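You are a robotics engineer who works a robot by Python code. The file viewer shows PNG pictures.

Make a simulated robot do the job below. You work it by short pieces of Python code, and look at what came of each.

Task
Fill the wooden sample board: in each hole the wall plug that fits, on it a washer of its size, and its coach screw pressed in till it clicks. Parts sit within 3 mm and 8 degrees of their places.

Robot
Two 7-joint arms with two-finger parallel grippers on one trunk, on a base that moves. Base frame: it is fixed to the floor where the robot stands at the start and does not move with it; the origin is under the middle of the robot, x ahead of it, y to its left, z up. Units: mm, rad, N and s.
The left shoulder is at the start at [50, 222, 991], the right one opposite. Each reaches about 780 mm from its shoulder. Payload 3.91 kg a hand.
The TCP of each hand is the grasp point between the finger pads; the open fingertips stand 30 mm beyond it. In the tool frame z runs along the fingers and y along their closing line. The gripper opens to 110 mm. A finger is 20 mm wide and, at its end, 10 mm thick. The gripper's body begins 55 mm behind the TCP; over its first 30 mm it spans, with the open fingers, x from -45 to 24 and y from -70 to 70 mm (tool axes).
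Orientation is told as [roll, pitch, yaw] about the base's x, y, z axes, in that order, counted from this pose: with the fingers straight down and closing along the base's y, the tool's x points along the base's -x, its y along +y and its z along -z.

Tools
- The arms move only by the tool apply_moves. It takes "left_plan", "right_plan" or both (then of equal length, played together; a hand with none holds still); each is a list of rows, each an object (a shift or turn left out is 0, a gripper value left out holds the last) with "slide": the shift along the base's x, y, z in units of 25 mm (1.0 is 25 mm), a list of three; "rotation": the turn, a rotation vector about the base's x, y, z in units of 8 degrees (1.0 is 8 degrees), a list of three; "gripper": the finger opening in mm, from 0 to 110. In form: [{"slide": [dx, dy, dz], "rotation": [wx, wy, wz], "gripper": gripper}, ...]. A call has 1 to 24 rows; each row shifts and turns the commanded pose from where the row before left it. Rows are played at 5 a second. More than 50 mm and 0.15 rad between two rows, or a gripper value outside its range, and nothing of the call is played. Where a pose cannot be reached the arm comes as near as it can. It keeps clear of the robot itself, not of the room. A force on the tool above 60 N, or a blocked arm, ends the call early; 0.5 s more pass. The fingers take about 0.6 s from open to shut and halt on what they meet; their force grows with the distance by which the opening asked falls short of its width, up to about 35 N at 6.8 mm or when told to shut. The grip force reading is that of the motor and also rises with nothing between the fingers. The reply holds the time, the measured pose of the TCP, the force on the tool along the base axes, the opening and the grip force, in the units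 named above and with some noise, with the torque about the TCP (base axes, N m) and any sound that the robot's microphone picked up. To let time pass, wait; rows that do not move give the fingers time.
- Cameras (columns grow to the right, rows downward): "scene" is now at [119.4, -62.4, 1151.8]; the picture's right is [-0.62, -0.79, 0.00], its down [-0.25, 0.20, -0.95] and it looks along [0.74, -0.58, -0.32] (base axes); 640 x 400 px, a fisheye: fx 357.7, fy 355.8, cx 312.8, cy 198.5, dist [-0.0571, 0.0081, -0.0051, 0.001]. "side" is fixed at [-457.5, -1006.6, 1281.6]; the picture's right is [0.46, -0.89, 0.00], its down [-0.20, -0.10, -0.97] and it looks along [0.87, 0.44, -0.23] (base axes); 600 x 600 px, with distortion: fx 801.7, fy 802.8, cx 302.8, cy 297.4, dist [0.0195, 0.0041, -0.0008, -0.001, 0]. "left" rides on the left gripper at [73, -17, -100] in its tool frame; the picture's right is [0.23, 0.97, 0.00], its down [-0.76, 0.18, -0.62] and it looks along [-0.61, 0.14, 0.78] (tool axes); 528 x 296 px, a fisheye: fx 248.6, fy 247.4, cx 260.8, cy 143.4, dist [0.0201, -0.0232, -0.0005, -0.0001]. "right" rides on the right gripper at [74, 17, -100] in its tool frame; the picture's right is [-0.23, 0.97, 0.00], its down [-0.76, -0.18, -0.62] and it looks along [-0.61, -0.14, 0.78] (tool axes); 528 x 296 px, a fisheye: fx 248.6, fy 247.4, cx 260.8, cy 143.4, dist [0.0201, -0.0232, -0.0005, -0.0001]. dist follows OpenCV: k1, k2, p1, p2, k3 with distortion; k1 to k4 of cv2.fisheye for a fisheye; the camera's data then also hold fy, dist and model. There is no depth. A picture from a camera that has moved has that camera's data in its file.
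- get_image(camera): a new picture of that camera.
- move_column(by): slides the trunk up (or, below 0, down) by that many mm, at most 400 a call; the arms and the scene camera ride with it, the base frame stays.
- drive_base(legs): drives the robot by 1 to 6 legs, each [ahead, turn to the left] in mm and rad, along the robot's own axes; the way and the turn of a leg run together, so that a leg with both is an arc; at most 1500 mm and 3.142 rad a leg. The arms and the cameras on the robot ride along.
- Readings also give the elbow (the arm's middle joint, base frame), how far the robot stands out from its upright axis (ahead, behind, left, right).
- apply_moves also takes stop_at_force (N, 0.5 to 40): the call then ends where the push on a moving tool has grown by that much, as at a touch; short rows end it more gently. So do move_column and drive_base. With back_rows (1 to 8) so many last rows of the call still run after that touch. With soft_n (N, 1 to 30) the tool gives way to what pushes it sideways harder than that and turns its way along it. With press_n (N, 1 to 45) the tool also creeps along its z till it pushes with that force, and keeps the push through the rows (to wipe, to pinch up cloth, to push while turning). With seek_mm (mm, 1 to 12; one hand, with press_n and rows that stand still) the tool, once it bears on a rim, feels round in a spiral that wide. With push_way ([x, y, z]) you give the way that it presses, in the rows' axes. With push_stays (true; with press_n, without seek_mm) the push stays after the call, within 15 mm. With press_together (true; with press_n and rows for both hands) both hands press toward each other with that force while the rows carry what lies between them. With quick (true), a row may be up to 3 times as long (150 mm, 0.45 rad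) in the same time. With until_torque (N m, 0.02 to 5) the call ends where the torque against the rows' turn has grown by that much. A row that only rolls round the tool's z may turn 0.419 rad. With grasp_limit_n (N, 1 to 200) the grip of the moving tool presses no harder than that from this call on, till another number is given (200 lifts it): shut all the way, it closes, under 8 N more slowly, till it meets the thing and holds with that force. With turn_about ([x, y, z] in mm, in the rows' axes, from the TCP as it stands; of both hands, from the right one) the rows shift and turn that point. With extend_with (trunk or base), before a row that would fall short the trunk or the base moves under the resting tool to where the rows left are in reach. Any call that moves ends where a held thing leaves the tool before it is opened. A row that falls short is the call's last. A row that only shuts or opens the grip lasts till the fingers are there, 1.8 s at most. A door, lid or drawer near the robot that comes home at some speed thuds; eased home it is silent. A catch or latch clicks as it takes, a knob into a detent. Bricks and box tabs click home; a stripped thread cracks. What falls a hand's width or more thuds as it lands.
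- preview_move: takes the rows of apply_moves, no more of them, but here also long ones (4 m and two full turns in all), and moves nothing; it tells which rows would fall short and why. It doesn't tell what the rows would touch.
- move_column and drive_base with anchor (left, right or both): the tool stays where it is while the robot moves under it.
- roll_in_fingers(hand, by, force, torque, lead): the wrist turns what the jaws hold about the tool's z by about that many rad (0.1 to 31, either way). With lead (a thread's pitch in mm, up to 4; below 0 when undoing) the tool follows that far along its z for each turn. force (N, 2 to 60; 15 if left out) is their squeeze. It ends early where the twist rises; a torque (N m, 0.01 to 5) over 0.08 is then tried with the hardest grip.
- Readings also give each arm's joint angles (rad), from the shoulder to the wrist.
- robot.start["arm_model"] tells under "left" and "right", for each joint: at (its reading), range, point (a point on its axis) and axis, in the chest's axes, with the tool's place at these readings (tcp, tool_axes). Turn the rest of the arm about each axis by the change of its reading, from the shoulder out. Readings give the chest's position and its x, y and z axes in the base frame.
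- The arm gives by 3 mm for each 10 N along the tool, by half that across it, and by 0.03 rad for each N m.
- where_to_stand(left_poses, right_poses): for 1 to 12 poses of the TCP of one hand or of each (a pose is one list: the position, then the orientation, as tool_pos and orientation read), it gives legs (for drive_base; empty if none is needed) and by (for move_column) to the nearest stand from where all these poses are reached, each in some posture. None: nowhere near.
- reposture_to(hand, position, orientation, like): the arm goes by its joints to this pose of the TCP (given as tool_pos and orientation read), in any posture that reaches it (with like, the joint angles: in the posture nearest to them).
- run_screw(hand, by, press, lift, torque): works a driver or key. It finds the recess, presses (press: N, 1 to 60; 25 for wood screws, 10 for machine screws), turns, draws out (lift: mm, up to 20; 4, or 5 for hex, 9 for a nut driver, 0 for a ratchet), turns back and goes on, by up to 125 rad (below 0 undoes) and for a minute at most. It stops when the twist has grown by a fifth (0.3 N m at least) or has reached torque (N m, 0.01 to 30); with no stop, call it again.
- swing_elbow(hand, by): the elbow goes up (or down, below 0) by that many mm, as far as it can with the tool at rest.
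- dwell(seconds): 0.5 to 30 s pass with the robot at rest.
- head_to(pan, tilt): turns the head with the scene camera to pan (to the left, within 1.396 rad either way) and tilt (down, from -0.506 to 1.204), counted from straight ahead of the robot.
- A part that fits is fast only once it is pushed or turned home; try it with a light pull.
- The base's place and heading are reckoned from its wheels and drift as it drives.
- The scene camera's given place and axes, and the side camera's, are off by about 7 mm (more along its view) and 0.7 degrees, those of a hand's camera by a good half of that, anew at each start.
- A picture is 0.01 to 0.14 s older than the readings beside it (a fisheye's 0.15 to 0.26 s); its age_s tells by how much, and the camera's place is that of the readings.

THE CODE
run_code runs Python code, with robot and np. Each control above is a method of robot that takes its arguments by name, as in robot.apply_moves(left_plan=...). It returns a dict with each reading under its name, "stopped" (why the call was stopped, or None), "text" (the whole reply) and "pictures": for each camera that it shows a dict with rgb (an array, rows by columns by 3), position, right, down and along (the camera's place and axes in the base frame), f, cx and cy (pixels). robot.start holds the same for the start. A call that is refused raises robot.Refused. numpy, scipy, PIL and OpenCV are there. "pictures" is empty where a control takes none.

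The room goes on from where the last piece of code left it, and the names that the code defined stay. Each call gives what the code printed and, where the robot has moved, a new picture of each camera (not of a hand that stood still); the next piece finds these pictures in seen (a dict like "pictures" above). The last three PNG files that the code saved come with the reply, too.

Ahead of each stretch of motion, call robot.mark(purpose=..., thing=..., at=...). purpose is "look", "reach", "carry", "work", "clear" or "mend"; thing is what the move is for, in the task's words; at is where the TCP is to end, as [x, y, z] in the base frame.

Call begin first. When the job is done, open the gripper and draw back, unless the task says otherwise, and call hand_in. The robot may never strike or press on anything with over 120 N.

Request:
begin()

```text
The code runs in /workdir/runs/start0.
time: 0.0
left_tool_pos: [404.5, -13.4, 1150.7]
left_orientation: [0.0, -0.002, 0.002]
left_force: [-0.2, -0.2, -0.3]
left_torque: [-0.04, 0.02, 0.01]
left_grip_width: 109.9
left_grip_force: 0.1
left_joint angles: [2.382, -0.024, -1.642, 0.853, -0.86, 2.011, -2.128]
left_elbow: [254.9, 194.7, 1206.0]
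right_tool_pos: [272.3, -378.2, 1151.3]
right_orientation: [0.001, 0.001, 0.0]
right_force: [1.0, 0.4, 0.6]
right_torque: [0.01, 0.01, 0.02]
right_grip_width: 109.8
right_grip_force: 0.2
right_joint angles: [0.213, 2.349, 0.332, 1.573, -0.709, 2.011, -2.885]
right_elbow: [19.7, -424.8, 1205.0]
trunk travel left (down, up): [-233.0, 249.0]
robot x, y, heading: [0.6, 0.5, 0.0]
stands out: [450.0, 293.0, 293.0, 498.0]
chest position: [0.4, -0.8, 989.9]
chest axes: [[1.0, 0.0, 0.0], [0.0, 1.0, 0.0], [0.0, 0.0, 1.0]]
head pan, tilt: [-0.667, 0.328]
at 0 s; pictures: scene, right, left, side
```

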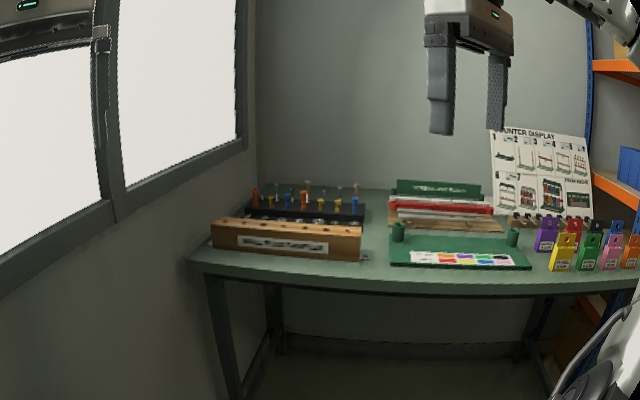

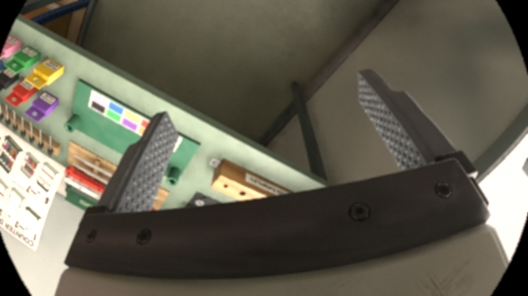

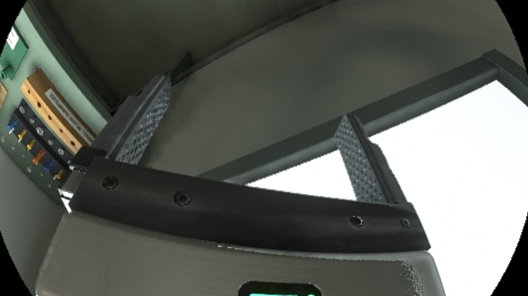

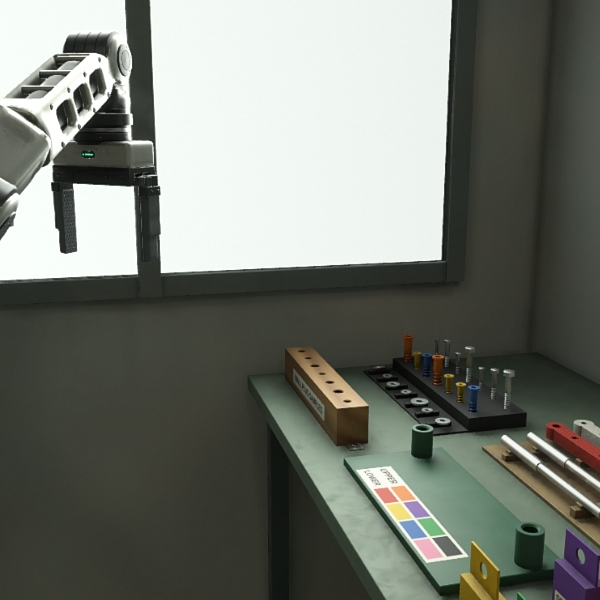

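```python
import cv2, os
from PIL import Image
print(os.getcwd(), os.listdir('.'))
print(robot.start.keys())
for k,v in robot.start['pictures'].items():
    print(k,{a:(b if a!='rgb' else b.shape) for a,b in v.items()})
print(robot.start['arm_model'])
def crop(p,box,s,name):
    im=Image.fromarray(p['rgb'] if isinstance(p,dict) else p).crop(box)
    im=im.resize((int(im.width*s),int(im.height*s)),Image.BICUBIC); im.save(name)
P0=robot.start['pictures']
crop(P0['scene'],(190,160,390,280),6,'a.png')
crop(P0['side'],(270,320,550,470),5,'b.png')
print([m for m in dir(robot) if not m.startswith('_')])
```

```text
/workdir/runs/start0 ['now.json', '.link', '.new', '.mark', '.shown', 'printed.txt', 'pics']
dict_keys(['stopped', 'text', 'time', 'left_tool_pos', 'left_orientation', 'left_force', 'left_torque', 'left_grip_width', 'left_grip_force', 'left_joint angles', 'left_elbow', 'right_tool_pos', 'right_orientation', 'right_force', 'right_torque', 'right_grip_width', 'right_grip_force', 'right_joint angles', 'right_elbow', 'trunk travel left (down, up)', 'robot x, y, heading', 'stands out', 'chest position', 'chest axes', 'head pan, tilt', 'pictures', 'arm_model'])
scene {'position': array([ 119.4,  -62.4, 1151.8]), 'right': array([-0.6178, -0.7863,  0.    ]), 'down': array([-0.253 ,  0.1988, -0.9468]), 'along': array([ 0.7445, -0.5849, -0.3218]), 'f': 357.7, 'cx': 312.8, 'cy': 198.5, 'fy': 355.8, 'dist': array([-0.0571,  0.0081, -0.0051,  0.001 ]), 'model': 'fisheye', 'age_s': 0.207, 'rgb': (400, 640, 3)}
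right {'position': array([ 199.3, -361. , 1252.7]), 'right': array([ 2.263e-01,  9.741e-01, -8.000e-04]), 'down': array([ 0.762 , -0.1765,  0.6231]), 'along': array([ 0.6068, -0.1415, -0.7822]), 'f': 248.6, 'cx': 260.8, 'cy': 143.4, 'fy': 247.4, 'dist': array([ 0.0201, -0.0232, -0.0005, -0.0001]), 'model': 'fisheye', 'age_s': 0.249, 'rgb': (296, 528, 3)}
left {'position': array([ 328.7,  -30.7, 1250.6]), 'right': array([-2.297e-01,  9.732e-01,  5.000e-04]), 'down': array([0.7611, 0.1794, 0.6233]), 'along': array([ 0.6065,  0.1435, -0.782 ]), 'f': 248.6, 'cx': 260.8, 'cy': 143.4, 'fy': 247.4, 'dist': array([ 0.0201, -0.0232, -0.0005, -0.0001]), 'model': 'fisheye', 'age_s': 0.245, 'rgb': (296, 528, 3)}
side {'position': array([ -457.5, -1006.6,  1281.6]), 'right': array([ 0.456, -0.89 ,  0.   ]), 'down': array([-0.2003, -0.1026, -0.9743]), 'along': array([ 0.8671,  0.4443, -0.2251]), 'f': 801.7, 'cx': 302.8, 'cy': 297.4, 'fy': 802.8, 'dist': array([ 0.0195,  0.0041, -0.0008, -0.001 ,  0.    ]), 'model': 'radial', 'age_s': 0.091, 'rgb': (600, 600, 3)}
{'left': {'at': [2.38168, -0.02496, -1.64183, 0.85277, -0.8608, 2.00992, -2.12738], 'range': [[-1.15192, 2.96706], [-0.40143, 2.56563], [-2.56563, 2.56563], [0.03491, 2.51327], [-2.86234, 2.86234], [-2.00713, 2.00713], [-3.00197, 3.00197]], 'point': [[50.0, 157.8, 0.0], [50.0, 222.2, 0.0], [111.5, 220.0, 64.7], [255.6, 194.9, 214.3], [309.7, 136.9, 265.4], [403.4, -13.4, 348.9], [403.5, -13.5, 293.9]], 'axis': [[0.0, -1.0, 0.0], [-0.7249, 0.0, 0.6888], [-0.6886, 0.0249, -0.7247], [0.7243, 0.0709, -0.6858], [-0.4788, 0.7674, -0.4264], [0.8483, 0.5295, 0.0003], [-0.001, 0.0009, 1.0]], 'slides': [False, False, False, False, False, False, False], 'tcp': [403.6, -13.6, 158.9], 'tool_axes': [[-1.0, -0.0015, -0.001], [-0.0015, 1.0, -0.001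], [0.001, -0.0009, -1.0]]}, 'right': {'at': [0.21258, 2.34991, 0.33231, 1.57237, -0.70825, 2.00992, -2.88468], 'range': [[-1.15192, 2.96706], [-0.40143, 2.56563], [-2.56563, 2.56563], [0.03491, 2.51327], [-2.86234, 2.86234], [-2.00713, 2.00713], [-3.00197, 3.00197]], 'point': [[50.0, -157.8, 0.0], [50.0, -222.2, 0.0], [36.8, -285.8, 61.3], [23.4, -429.4, 212.9], [101.1, -422.4, 265.9], [272.5, -377.3, 349.1], [272.5, -377.3, 294.1]], 'axis': [[0.0, -1.0, 0.0], [-0.9775, 0.0, -0.211], [-0.1482, -0.7116, 0.6868], [-0.4607, 0.6642, 0.5887], [0.8753, 0.2302, 0.4253], [-0.2543, 0.9671, -0.0001], [0.0001, 0.0, -1.0]], 'slides': [False, False, False, False, False, False, False], 'tcp': [272.5, -377.3, 159.1], 'tool_axes': [[-1.0, -0.0003, -0.0001], [-0.0003, 1.0, 0.0], [0.0001, 0.0, -1.0]]}}
['Refused', 'start']
at 0 s; pictures: a.png, b.png
```

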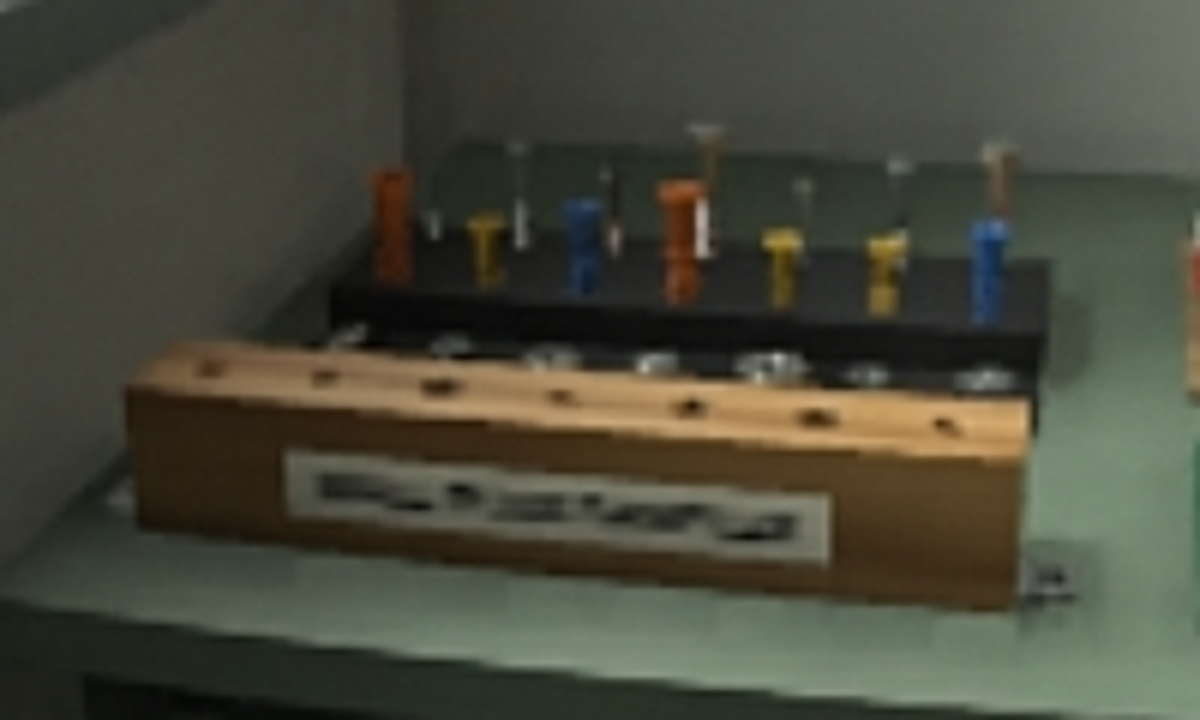

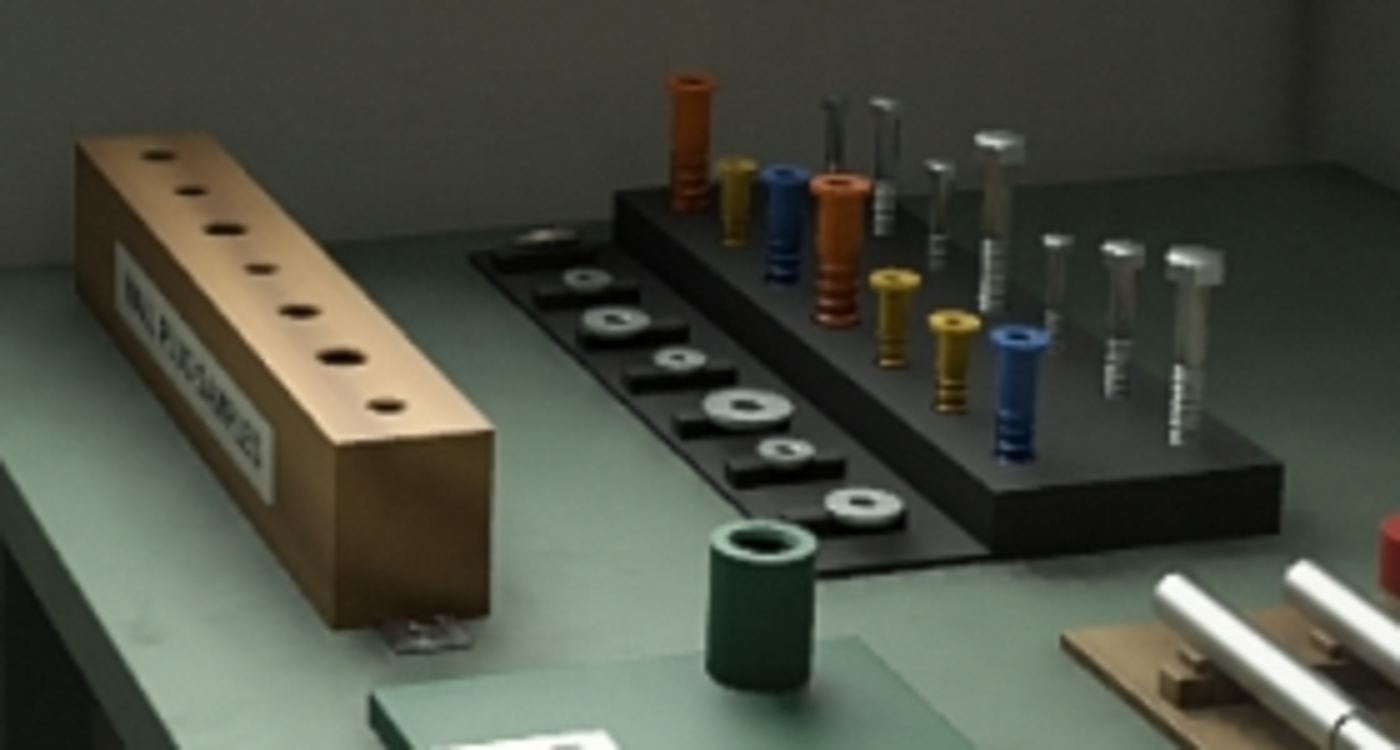

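```python
from scipy.spatial.transform import Rotation as Rot
from scipy.optimize import least_squares
np.set_printoptions(precision=2,suppress=True,linewidth=160)
def Kof(p): return np.array([[p['f'],0,p['cx']],[0,p['fy'],p['cy']],[0,0,1.]])
def Rof(p):
    R=np.stack([p['right'],p['down'],p['along']],1); u,s,v=np.linalg.svd(R); return u@v
def ray(p,uv):
    uv=np.array(uv,float).reshape(-1,1,2)
    if p['model']=='fisheye': n=cv2.fisheye.undistortPoints(uv,Kof(p),np.array(p['dist'],float))
    else: n=cv2.undistortPoints(uv,Kof(p),np.array(p['dist'],float))
    n=n.reshape(-1,2); d=np.c_[n,np.ones(len(n))]@Rof(p).T
    d/=np.linalg.norm(d,axis=1)[:,None]
    return d[0] if len(d)==1 else d
def proj(p,X):
    X=np.array(X,float); sh=X.shape; c=(X.reshape(-1,3)-p['position'])@Rof(p)
    if p['model']=='fisheye':
        r=np.hypot(c[:,0],c[:,1])+1e-12; th=np.arctan2(r,c[:,2]); k=p['dist']
        td=th*(1+k[0]*th**2+k[1]*th**4+k[2]*th**6+k[3]*th**8)
        x=c[:,0]/r*td; y=c[:,1]/r*td
    else:
        a=c[:,0]/c[:,2]; b=c[:,1]/c[:,2]; k=p['dist']; r2=a*a+b*b; g=1+k[0]*r2+k[1]*r2**2+k[4]*r2**3
        x=a*g+2*k[2]*a*b+k[3]*(r2+2*a*a); y=b*g+k[2]*(r2+2*b*b)+2*k[3]*a*b
    return np.stack([x*p['f']+p['cx'],y*p['fy']+p['cy']],1).reshape(sh[:-1]+(2,))
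def tri(obs):
    A=np.zeros((3,3));b=np.zeros(3)
    for p,uv in obs:
        d=ray(p,uv); M=np.eye(3)-np.outer(d,d); A+=M; b+=M@p['position']
    X=np.linalg.solve(A,b)
    return X,[np.linalg.norm(np.cross(X-p['position'],ray(p,uv))) for p,uv in obs]
def onz(p,uv,z):
    d=ray(p,uv); 
    return p['position']+d*((z-p['position'][2])/d[...,2])[...,None]
sc=lambda x,y:(190+(x+.5)/6-.5,160+(y+.5)/6-.5)
sd=lambda x,y:(270+(x+.5)/5-.5,320+(y+.5)/5-.5)
pairs={'h1':((209,369),(158,156)),'h2':((325,377),(190,190)),'h3':((441,386),(225,229)),'h4':((562,396),(261,269)),'h5':((689,407),(299,312)),'h6':((817,417),(341,357)),'h7':((947,426),(386,406)),
'bFL':((126,387),(77,143)),'bFR':((1027,461),(334,445)),'bBR':((1030,402),(494,430)),'bFRb':((1016,611),(334,629)),
'p1':((392,173),(692,80)),'p2':((487,218),(738,163)),'p3':((585,204),(786,174)),'p4':((683,186),(840,182)),'p5':((783,235),(895,277)),'p6':((886,241),(954,319)),'p7':((992,226),(1020,335)),
's2':((518,148),(884,102)),'s4':((707,130),(1000,138)),'s5':((804,185),(1058,239)),'s6':((900,165),(1123,247)),'s7':((1000,150),(1195,255)),
'w3':((550,358),(614,319)),'w5':((772,366),(748,405)),'w7':((985,379),(864,502))}
T0={}
for k,(a,b) in pairs.items():
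    X,e=tri([(P0['scene'],sc(*a)),(P0['side'],sd(*b))]); T0[k]=X; print(k,X,np.round(e,1))
zt=T0['bFRb'][2]
for uv in [(187,258),(300,275),(400,284),(520,288),(630,283)]: print(onz(P0['scene'],uv,zt))
for uv in [(248,377),(300,470),(380,599),(535,352)]: print(onz(P0['side'],uv,zt))
```

```text
h1 [ 810.8  -353.63  851.3 ] [0.8 0.8]
h2 [ 775.3  -384.84  852.31] [0.7 0.7]
h3 [ 742.43 -415.23  851.82] [0.9 0.9]
h4 [ 708.79 -445.44  851.63] [0.8 0.8]
h5 [ 674.19 -475.92  851.44] [0.5 0.5]
h6 [ 640.67 -506.38  851.21] [0.2 0.2]
h7 [ 607.08 -536.97  850.96] [0.1 0.1]
bFL [ 811.15 -319.41  851.92] [1.1 1.1]
bFR [ 568.3  -537.3   851.41] [0. 0.]
bBR [ 603.38 -574.29  850.99] [0.3 0.3]
bFRb [ 569.24 -537.62  792.78] [0.4 0.4]
p1 [ 949.15 -511.93  865.25] [0.1 0.1]
p2 [ 916.53 -542.45  845.43] [0. 0.]
p3 [ 880.98 -572.71  855.12] [0.1 0.1]
p4 [ 848.02 -603.16  865.65] [0.2 0.2]
p5 [ 815.39 -633.87  845.02] [0.1 0.1]
p6 [ 781.09 -664.41  845.18] [0.1 0.1]
p7 [ 746.56 -695.49  855.14] [0.4 0.4]
s2 [ 956.55 -585.22  863.07] [1.3 1.3]
s4 [ 889.34 -647.9   875.6 ] [1. 1.]
s5 [ 855.2  -678.71  851.78] [1.8 1.8]
s6 [ 821.87 -708.94  863.54] [1.4 1.4]
s7 [ 787.73 -739.9   874.35] [2.4 2.4]
w3 [ 838.52 -524.15  805.66] [0.3 0.3]
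w5 [ 776.26 -596.09  804.81] [0.5 0.5]
w7 [ 709.51 -657.74  804.58] [0.6 0.6]
[ 800.95 -249.37  792.78]
[ 602.14 -410.21  792.78]
[ 454.38 -533.85  792.78]
[ 262.15 -695.59  792.78]
[   6.05 -916.93  792.78]
[ 782.68 -254.5   792.78]
[ 467.89 -528.09  792.78]
[ 234.55 -741.52  792.78]
[1195.92 -705.02  792.78]
at 0 s; pictures: none, as the robot has not moved
```

```python
hd=np.arctan2(*( (T0['h1']-T0['h7'])[[1,0]]))-np.pi/2
print('heading',hd, np.arctan2(*( (T0['p1']-T0['p7'])[[1,0]]))-np.pi/2)
N=np.array([np.cos(hd),np.sin(hd),0]);U=np.array([-np.sin(hd),np.cos(hd),0]);Z=np.array([0,0,1.])
B=np.stack([N,U,Z],1)
loc=lambda X:np.array(X,float)@B
wor=lambda x:np.array(x,float)@B.T
for k,v in T0.items(): print(k,loc(v))
for a,b in [((237,137),(442,260)),((126,187),(161,272)),((102,199),(136,274))]:
    X,e=tri([(P0['scene'],a),(P0['side'],b)]);print('win',loc(X),e)
for uv in [(237,399),(275,352),(400,357),(520,360),(548,399)]: print('floor',loc(onz(P0['scene'],uv,0)))
poses=[list(wor(p))+[0,0,hd] for p in [(805,366,880),(805,92,880),(805,92,980),(805,366,980),(1076,366,960),(1076,92,960),(1076,366,880),(1076,92,880),(960,366,825),(960,92,825)]]
print(robot.where_to_stand(left_poses=poses))
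im=P0['scene']['rgb'].astype(float); im=(255*(im/255)**0.55).astype(np.uint8)
crop(im,(0,0,640,400),2,'a.png')
im=P0['side']['rgb'].astype(float); im=(255*(im/255)**0.55).astype(np.uint8)
crop(im,(0,0,600,600),1.5,'b.png')
im=P0['right']['rgb'].astype(float); im=(255*(im/255)**0.7).astype(np.uint8)
crop(im,(0,0,528,296),2.5,'c.png')
```

```text
heading -0.8379973745226481 -0.834618040971951
h1 [805.24 366.11 851.3 ]
h2 [804.69 318.85 852.31]
h3 [805.29 274.08 851.82]
h4 [805.24 228.87 851.63]
h5 [804.76 182.76 851.44]
h6 [804.97 137.47 851.21]
h7 [805.24  92.04 850.96]
bFL [780.04 389.26 851.92]
bFR [779.54  62.99 851.41]
bBR [830.51  64.32 850.99]
bFRb [780.41  63.48 792.78]
p1 [1015.45  363.05  865.25]
p2 [1016.32  318.39  845.43]
p3 [1015.03  271.72  855.12]
p4 [1015.62  226.85  865.65]
p5 [1016.61  182.06  845.02]
p6 [1016.37  136.13  845.18]
p7 [1016.38   89.67  855.14]
s2 [1074.89  319.52  863.07]
s4 [1076.52  227.64  875.6 ]
s5 [1076.58  181.65  851.78]
s6 [1076.75  136.65  863.54]
s7 [1076.92   90.56  874.35]
w3 [950.53 272.65 805.66]
w5 [962.36 178.24 804.81]
w7 [963.52  87.38 804.58]
win [1120.63  451.28  991.63] [np.float64(0.16449814761780462), np.float64(0.1644981476178709)]
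win [ 559.86  428.35 1001.91] [np.float64(2.163622167534455), np.float64(2.163622167534748)]
win [516.42 448.19 995.67] [np.float64(1.262737320862977), np.float64(1.2627373208629273)]
floor [953.83 497.46   0.  ]
floor [1277.46  422.32    0.  ]
floor [1321.05 -146.61    0.  ]
floor [1276.43 -750.21    0.  ]
floor [ 995.49 -823.91    0.  ]
{'stopped': None, 'text': 'legs: [[0.0, -0.785], [530.3, 0.0], [0.0, -0.262]]\nby: 100.0', 'legs': [[0.0, -0.785], [530.3, 0.0], [0.0, -0.262]], 'by': 100.0, 'pictures': {}}
at 0 s; pictures: scene, side, a.png, b.png, c.png
```

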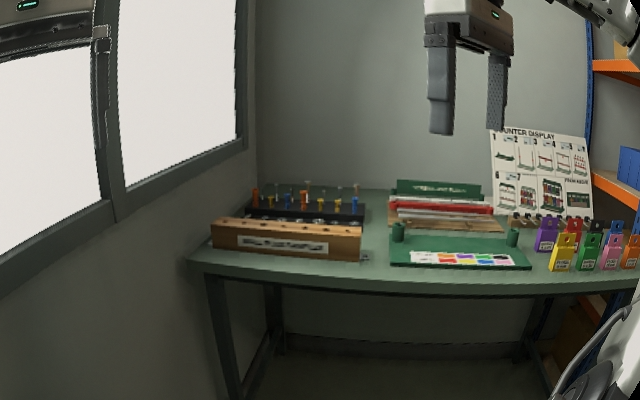

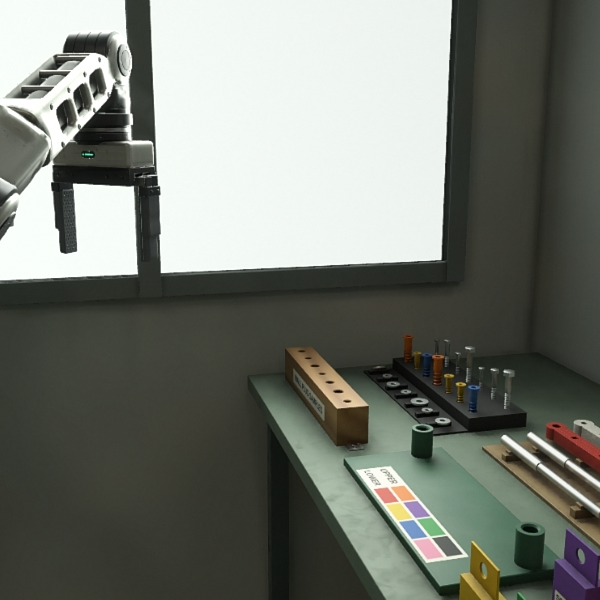

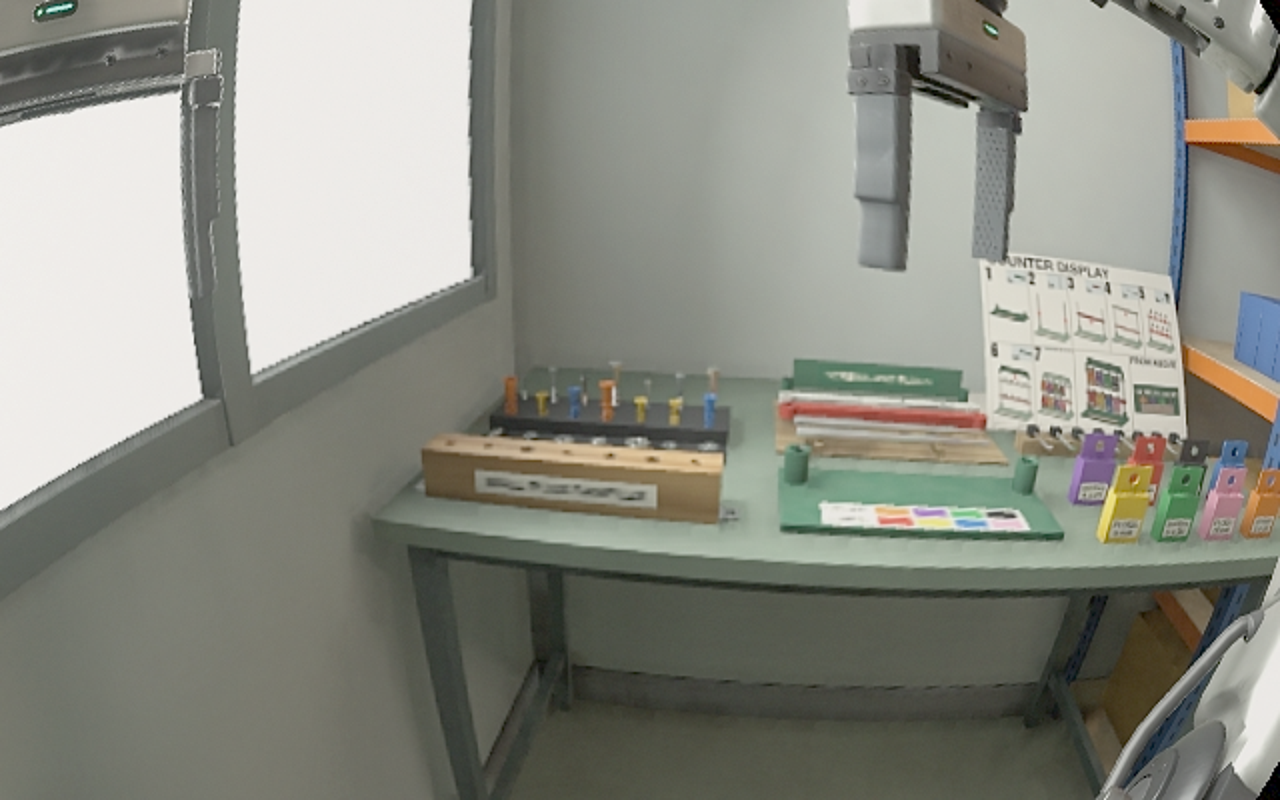

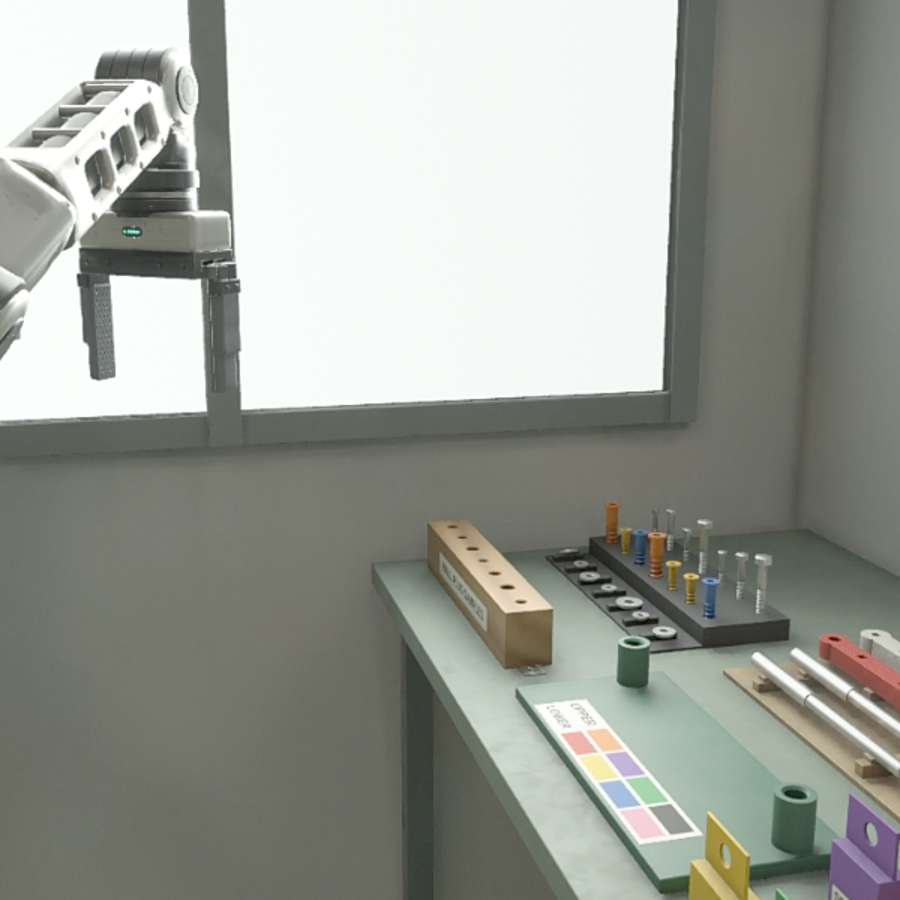

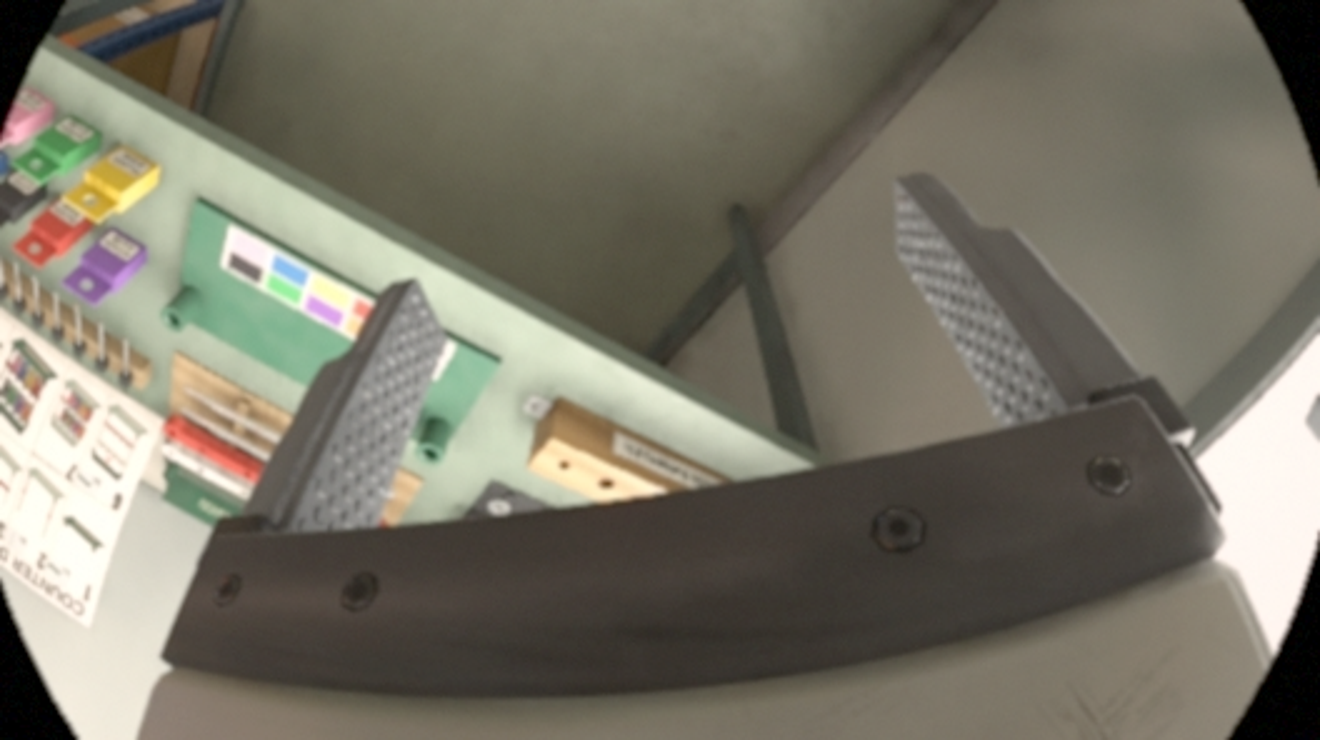

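```python
def snap(cam,n=6):
    ps=[robot.get_image(camera=cam)['pictures'][cam] for i in range(n)]
    p=dict(ps[-1]); p['img']=np.mean([q['rgb'].astype(np.float32) for q in ps],0)
    p['rgb']=np.clip(p['img']+.5,0,255).astype(np.uint8)
    for k in ('position','right','down','along'): p[k]=np.mean([q[k] for q in ps],0)
    p['pstd']=np.std([q['position'] for q in ps],0)
    return p
r=robot.get_image(camera='left'); print(r.keys(), r['text'])
S0={c:snap(c) for c in ('side','scene','left','right')}
print({c:S0[c]['pstd'] for c in S0})
def gam(p,g=0.6): return (255*(np.clip(p['img'] if 'img' in p else p['rgb'],0,255)/255)**g).astype(np.uint8)
crop(gam(S0['side'],.5),(400,220,600,380),6,'a.png')
crop(gam(S0['scene'],.5),(80,110,280,280),6,'b.png')
crop(gam(S0['side'],.5),(110,240,310,400),6,'c.png')
print(robot.preview_move(left_plan=[{'slide':[0,4,-4]}]))
```

```text
dict_keys(['stopped', 'text', 'taken', 'pictures']) taken
{'side': array([0., 0., 0.]), 'scene': array([0., 0., 0.]), 'left': array([0., 0., 0.]), 'right': array([0., 0., 0.])}
{'stopped': None, 'text': 'every row is in reach', 'every row is in reach': '', 'pictures': {}}
at 0 s; pictures: scene, side, a.png, b.png, c.png
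```

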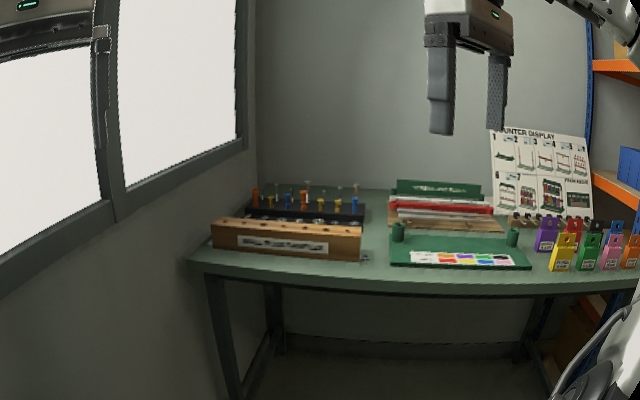

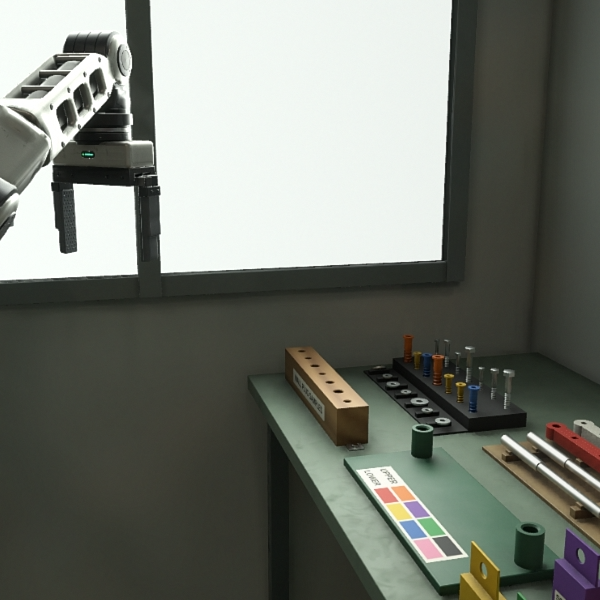

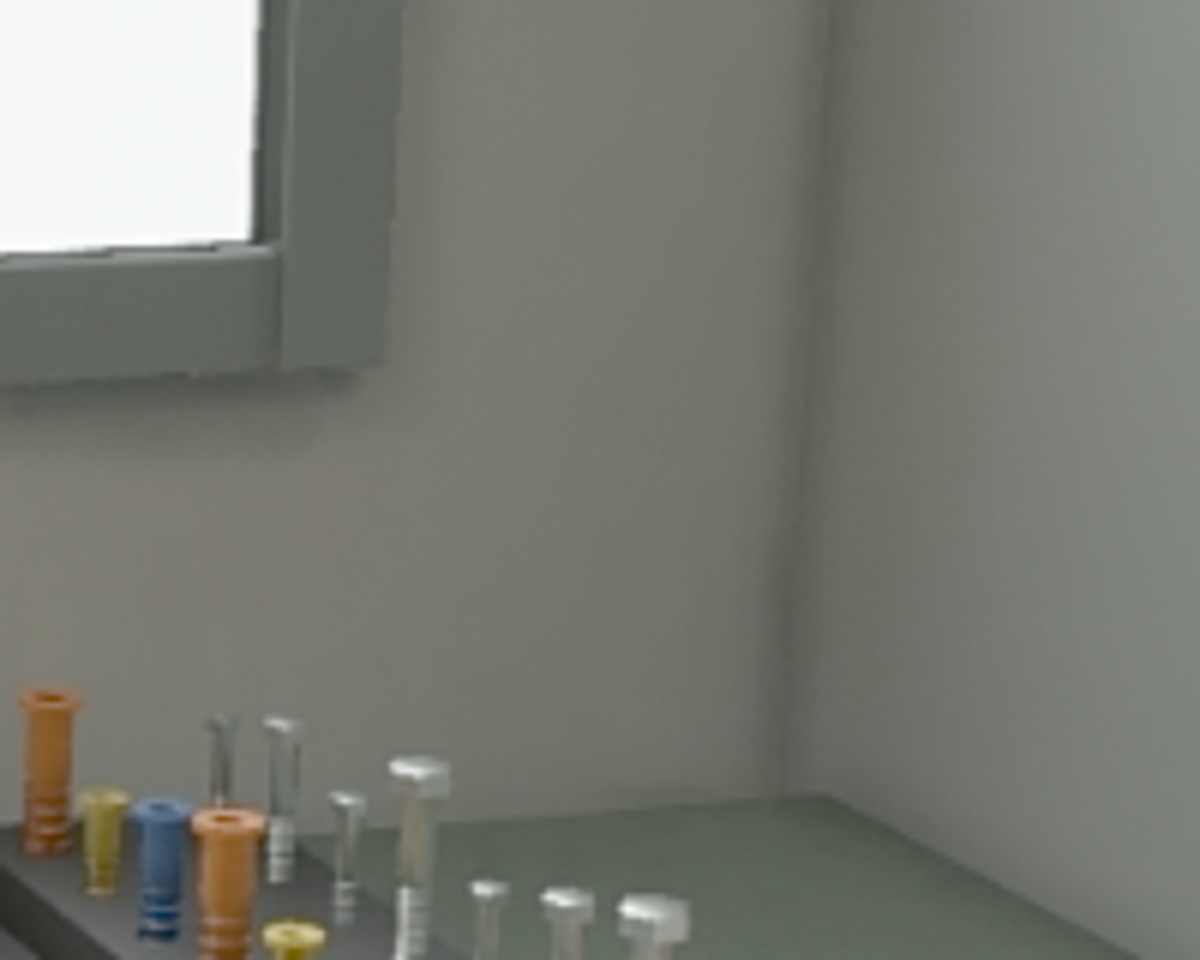

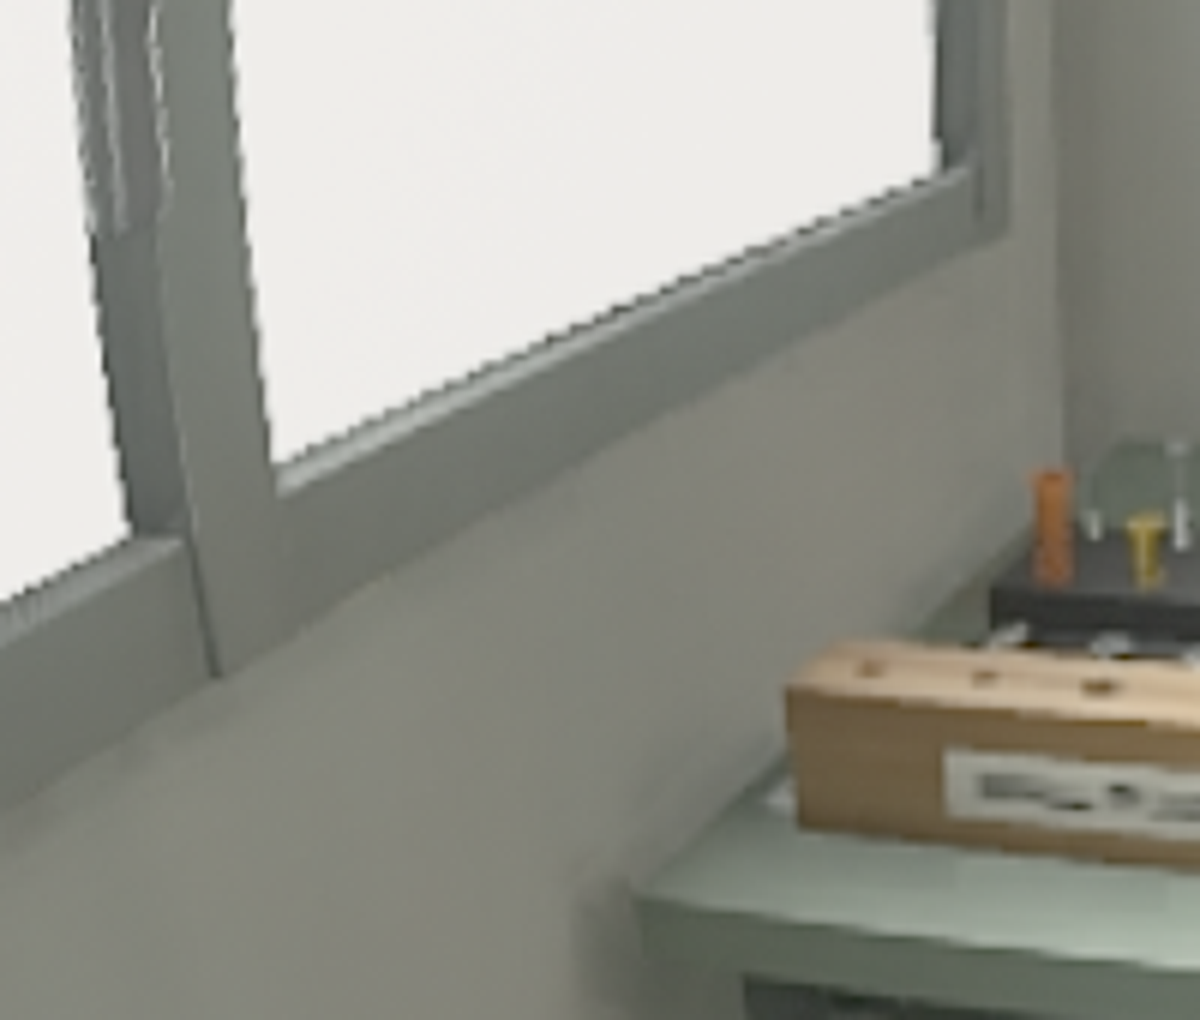

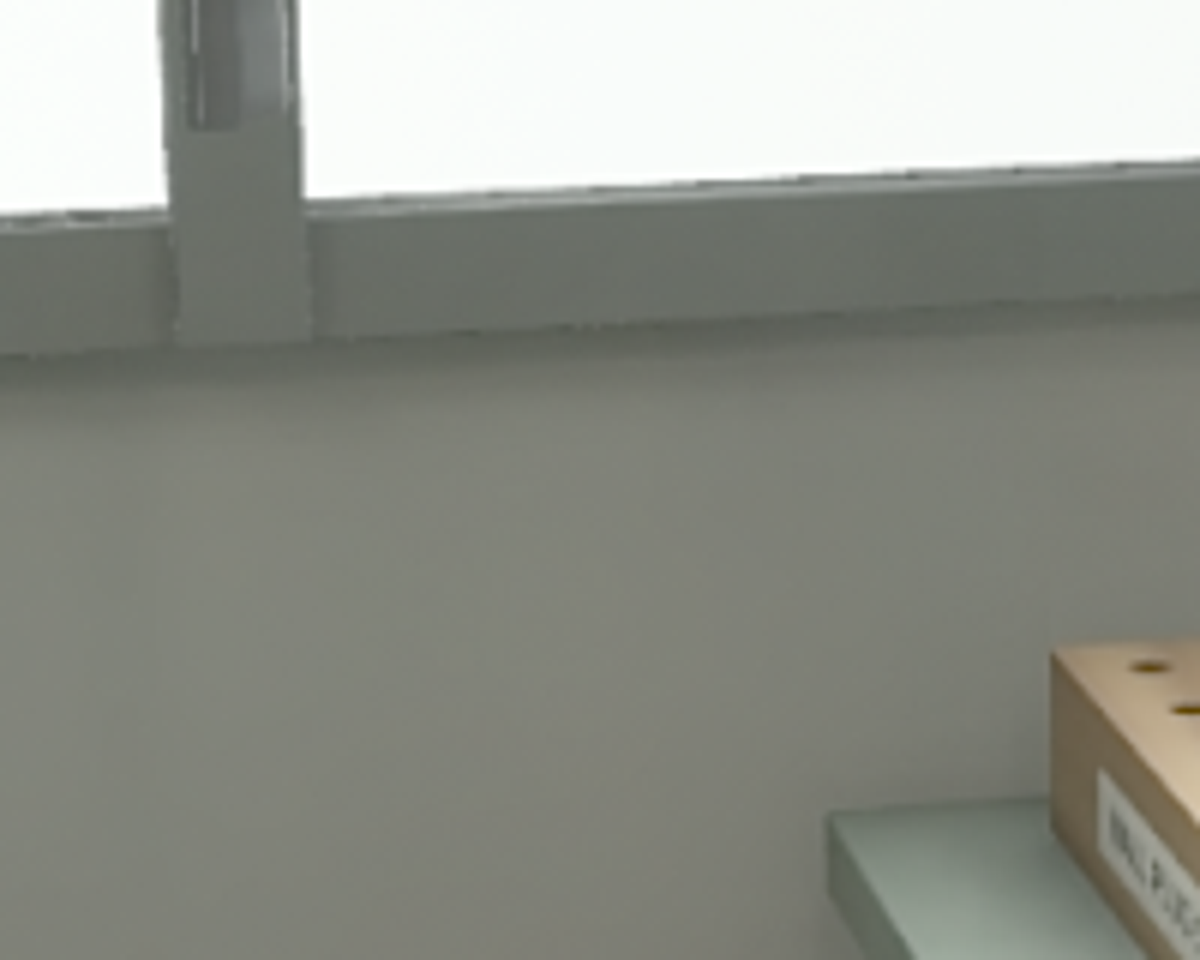

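```python
def cc(x0,y0,s): return lambda x,y:(x0+(x+.5)/s-.5,y0+(y+.5)/s-.5)
a=cc(400,220,6);b=cc(80,110,6);c=cc(110,240,6)
for nm,o1,o2 in [('jamb front bottom far',b(1006,235),a(383,365)),('jamb front inner',b(975,163),a(281,252)),('pane corner',b(938,170),a(252,242)),
  ('mull front near',b(222,679),c(177,347)),('mull far top',b(277,497),c(305,217)),('pane corner2',b(131,533),c(168,207)),('table corner',b(636,895),c(828,814)),('table far',b(1125,441),a(822,794))]:
    X,e=tri([(S0['scene'],o1),(S0['side'],o2)]);print(nm,loc(X),np.round(e,1))
d1=ray(S0['scene'],b(1058,240));d2=ray(S0['side'],a(810,300))
t=np.linalg.solve(np.c_[d1[:2],-d2[:2]],(S0['side']['position']-S0['scene']['position'])[:2]);print('room corner',loc(S0['scene']['position']+t[0]*d1))
AM=robot.start['arm_model']
def fk(q,hand='left'):
    m=AM[hand]; R=np.eye(3); t=np.zeros(3); pts=[]
    for i in range(7):
        p=np.array(m['point'][i]); ax=np.array(m['axis'][i]); ax/=np.linalg.norm(ax)
        pts.append(R@p+t)
        Ri=Rot.from_rotvec(ax*(q[i]-m['at'][i])).as_matrix()
        t=R@(p-Ri@p)+t; R=R@Ri
    return R@np.array(m['tcp'])+t, R@np.array(m['tool_axes']).T, np.array(pts)
R0=np.diag([-1.,1,-1])
def Rtool(rpy): return Rot.from_euler('xyz',rpy).as_matrix()@R0
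def ik(p,R,q0,hand='left',w=1.0):
    rg=np.array(AM[hand]['range']); q0=np.clip(q0,rg[:,0]+1e-3,rg[:,1]-1e-3)
    def f(q):
        a,b,_=fk(q,hand); return np.r_[a-p,300*Rot.from_matrix(b@R.T).as_rotvec(),w*(q-q0)]
    s=least_squares(f,q0,bounds=(rg[:,0],rg[:,1])); return s.x,np.linalg.norm(s.fun[:6])
for base,zc in [((520,0),1090),((520,0),1040),((520,0),990)]:
    print(base,zc)
    q=np.array(AM['left']['at']); ch=np.array([*base,zc]); cur=fk(q)[0]+ch
    for tgt in [(1015,90,960),(1015,90,880),(805,92,940),(805,92,880),(805,229,880),(805,366,880),(805,366,970),(960,366,830),(1076,366,880),(1076,92,880),(805,92,880)]:
        for s in np.linspace(0,1,8)[1:]:
            q,e=ik(cur+(np.array(tgt)-cur)*s-ch,R0,q)
        cur=np.array(tgt,float); print(tgt,q,round(e,1),fk(q)[2][3]+ch)
```

```text
jamb front bottom far [1161.67  435.    949.11] [1.5 1.5]
jamb front inner [1123.06  435.55  991.55] [0.6 0.6]
pane corner [1121.63  455.5   989.82] [1. 1.]
mull front near [518.86 426.57 956.69] [1.2 1.2]
mull far top [558.52 429.65 993.93] [1.3 1.3]
pane corner2 [519.53 452.57 994.92] [1.7 1.7]
table corner [715.9  429.28 791.77] [1.5 1.5]
table far [1334.    427.74  787.29] [1.8 1.8]
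room corner [1341.19  468.31  909.55]
(520, 0) 1090
(1015, 90, 960) [ 1.93  0.38 -1.92  1.43 -1.21  1.43 -2.17] 0.0 [ 837.26  314.91 1184.43]
(1015, 90, 880) [ 1.8   0.37 -1.99  1.45 -1.3   1.28 -2.14] 0.0 [ 848.27  312.45 1147.97]
(805, 92, 940) [ 2.09  0.58 -1.91  2.32 -1.27  1.26 -1.52] 0.0 [ 798.77  368.33 1213.49]
(805, 92, 880) [ 1.97  0.53 -2.04  2.32 -1.48  1.15 -1.44] 0.0 [ 818.79  356.57 1184.81]
(805, 229, 880) [ 2.1   1.13 -2.24  2.45 -1.57  1.29 -1.9 ] 0.0 [ 697.9   484.65 1150.84]
(805, 366, 880) [ 2.2   1.69 -2.24  2.3  -1.65  1.58 -2.51] 0.0 [ 560.43  519.44 1067.7 ]
(805, 366, 970) [ 2.36  1.64 -2.05  2.27 -1.41  1.84 -2.48] 0.0 [ 574.08  520.27 1081.  ]
(960, 366, 830) [ 1.89  1.1  -2.23  1.68 -1.46  1.19 -2.63] 0.0 [ 716.29  479.71 1125.05]
(1076, 366, 880) [ 1.79  0.74 -2.1   1.05 -1.23  1.33 -2.92] 0.0 [ 797.38  410.74 1131.12]
(1076, 92, 880) [ 1.77  0.22 -2.03  1.08 -1.19  1.31 -2.38] 0.0 [ 860.16  271.12 1138.5 ]
(805, 92, 880) [ 2.04  0.49 -2.11  2.32 -1.45  1.08 -1.45] 0.0 [ 815.47  347.67 1203.77]
(520, 0) 1040
(1015, 90, 960) [ 2.01  0.37 -1.87  1.38 -1.15  1.53 -2.2 ] 0.0 [ 830.36  311.93 1154.46]
(1015, 90, 880) [ 1.88  0.38 -1.94  1.45 -1.25  1.37 -2.16] 0.0 [ 841.63  315.26 1120.63]
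(805, 92, 940) [ 2.19  0.6  -1.82  2.27 -1.1   1.35 -1.59] 0.0 [ 782.18  374.79 1183.67]
(805, 92, 880) [ 2.08  0.57 -1.94  2.32 -1.3   1.23 -1.51] 0.0 [ 801.88  366.35 1159.97]
(805, 229, 880) [ 2.17  1.17 -2.09  2.45 -1.39  1.43 -1.93] 0.0 [ 685.09  489.01 1107.15]
(805, 366, 880) [ 2.24  1.68 -2.08  2.29 -1.52  1.73 -2.5 ] 0.0 [ 565.16  519.95 1023.75]
(805, 366, 970) [ 2.39  1.57 -1.92  2.2  -1.28  1.95 -2.45] 0.0 [ 587.45  519.79 1048.72]
(960, 366, 830) [ 1.95  1.14 -2.13  1.7  -1.44  1.34 -2.64] 0.0 [ 704.4   485.08 1082.07]
(1076, 366, 880) [ 1.86  0.75 -2.03  1.05 -1.26  1.46 -2.91] 0.0 [ 792.32  412.74 1096.65]
(1076, 92, 880) [ 1.83  0.24 -1.96  1.08 -1.19  1.42 -2.38] 0.0 [ 855.71  274.87 1107.34]
(805, 92, 880) [ 2.1   0.56 -1.96  2.32 -1.29  1.21 -1.52] 0.0 [ 799.75  364.03 1166.65]
(520, 0) 990
(1015, 90, 960) [ 2.07  0.34 -1.83  1.3  -1.1   1.63 -2.24] 0.0 [ 823.71  304.61 1123.35]
(1015, 90, 880) [ 1.96  0.38 -1.89  1.41 -1.19  1.47 -2.18] 0.0 [ 834.75  314.51 1091.63]
(805, 92, 940) [ 2.27  0.61 -1.74  2.19 -0.96  1.46 -1.65] 0.0 [ 767.07  377.44 1151.25]
(805, 92, 880) [ 2.17  0.6  -1.84  2.28 -1.13  1.33 -1.58] 0.0 [ 784.87  373.5  1131.  ]
(805, 229, 880) [ 2.24  1.17 -1.94  2.4  -1.22  1.56 -1.96] 0.0 [ 679.17  488.85 1066.94]
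(805, 366, 880) [ 2.28  1.63 -1.95  2.26 -1.38  1.86 -2.48] 0.0 [576.06 520.34 985.57]
(805, 366, 970) [ 2.86  1.47 -2.27  2.11 -1.15  2.01 -2.45] 0.0 [ 595.19  516.54 1030.88]
(960, 366, 830) [ 2.27  1.06 -2.4   1.7  -1.27  1.34 -2.68] 0.0 [ 699.51  475.65 1079.05]
(1076, 366, 880) [ 2.05  0.68 -2.26  1.01 -1.06  1.47 -2.97] 0.0 [ 789.67  397.95 1088.99]
(1076, 92, 880) [ 2.    0.18 -2.15  1.04 -0.95  1.41 -2.46] 0.0 [ 842.95  258.93 1104.41]
(805, 92, 880) [ 2.45  0.49 -2.12  2.28 -0.97  1.09 -1.72] 0.0 [ 749.63  347.59 1192.36]
at 0 s; pictures: none, as the robot has not moved
```

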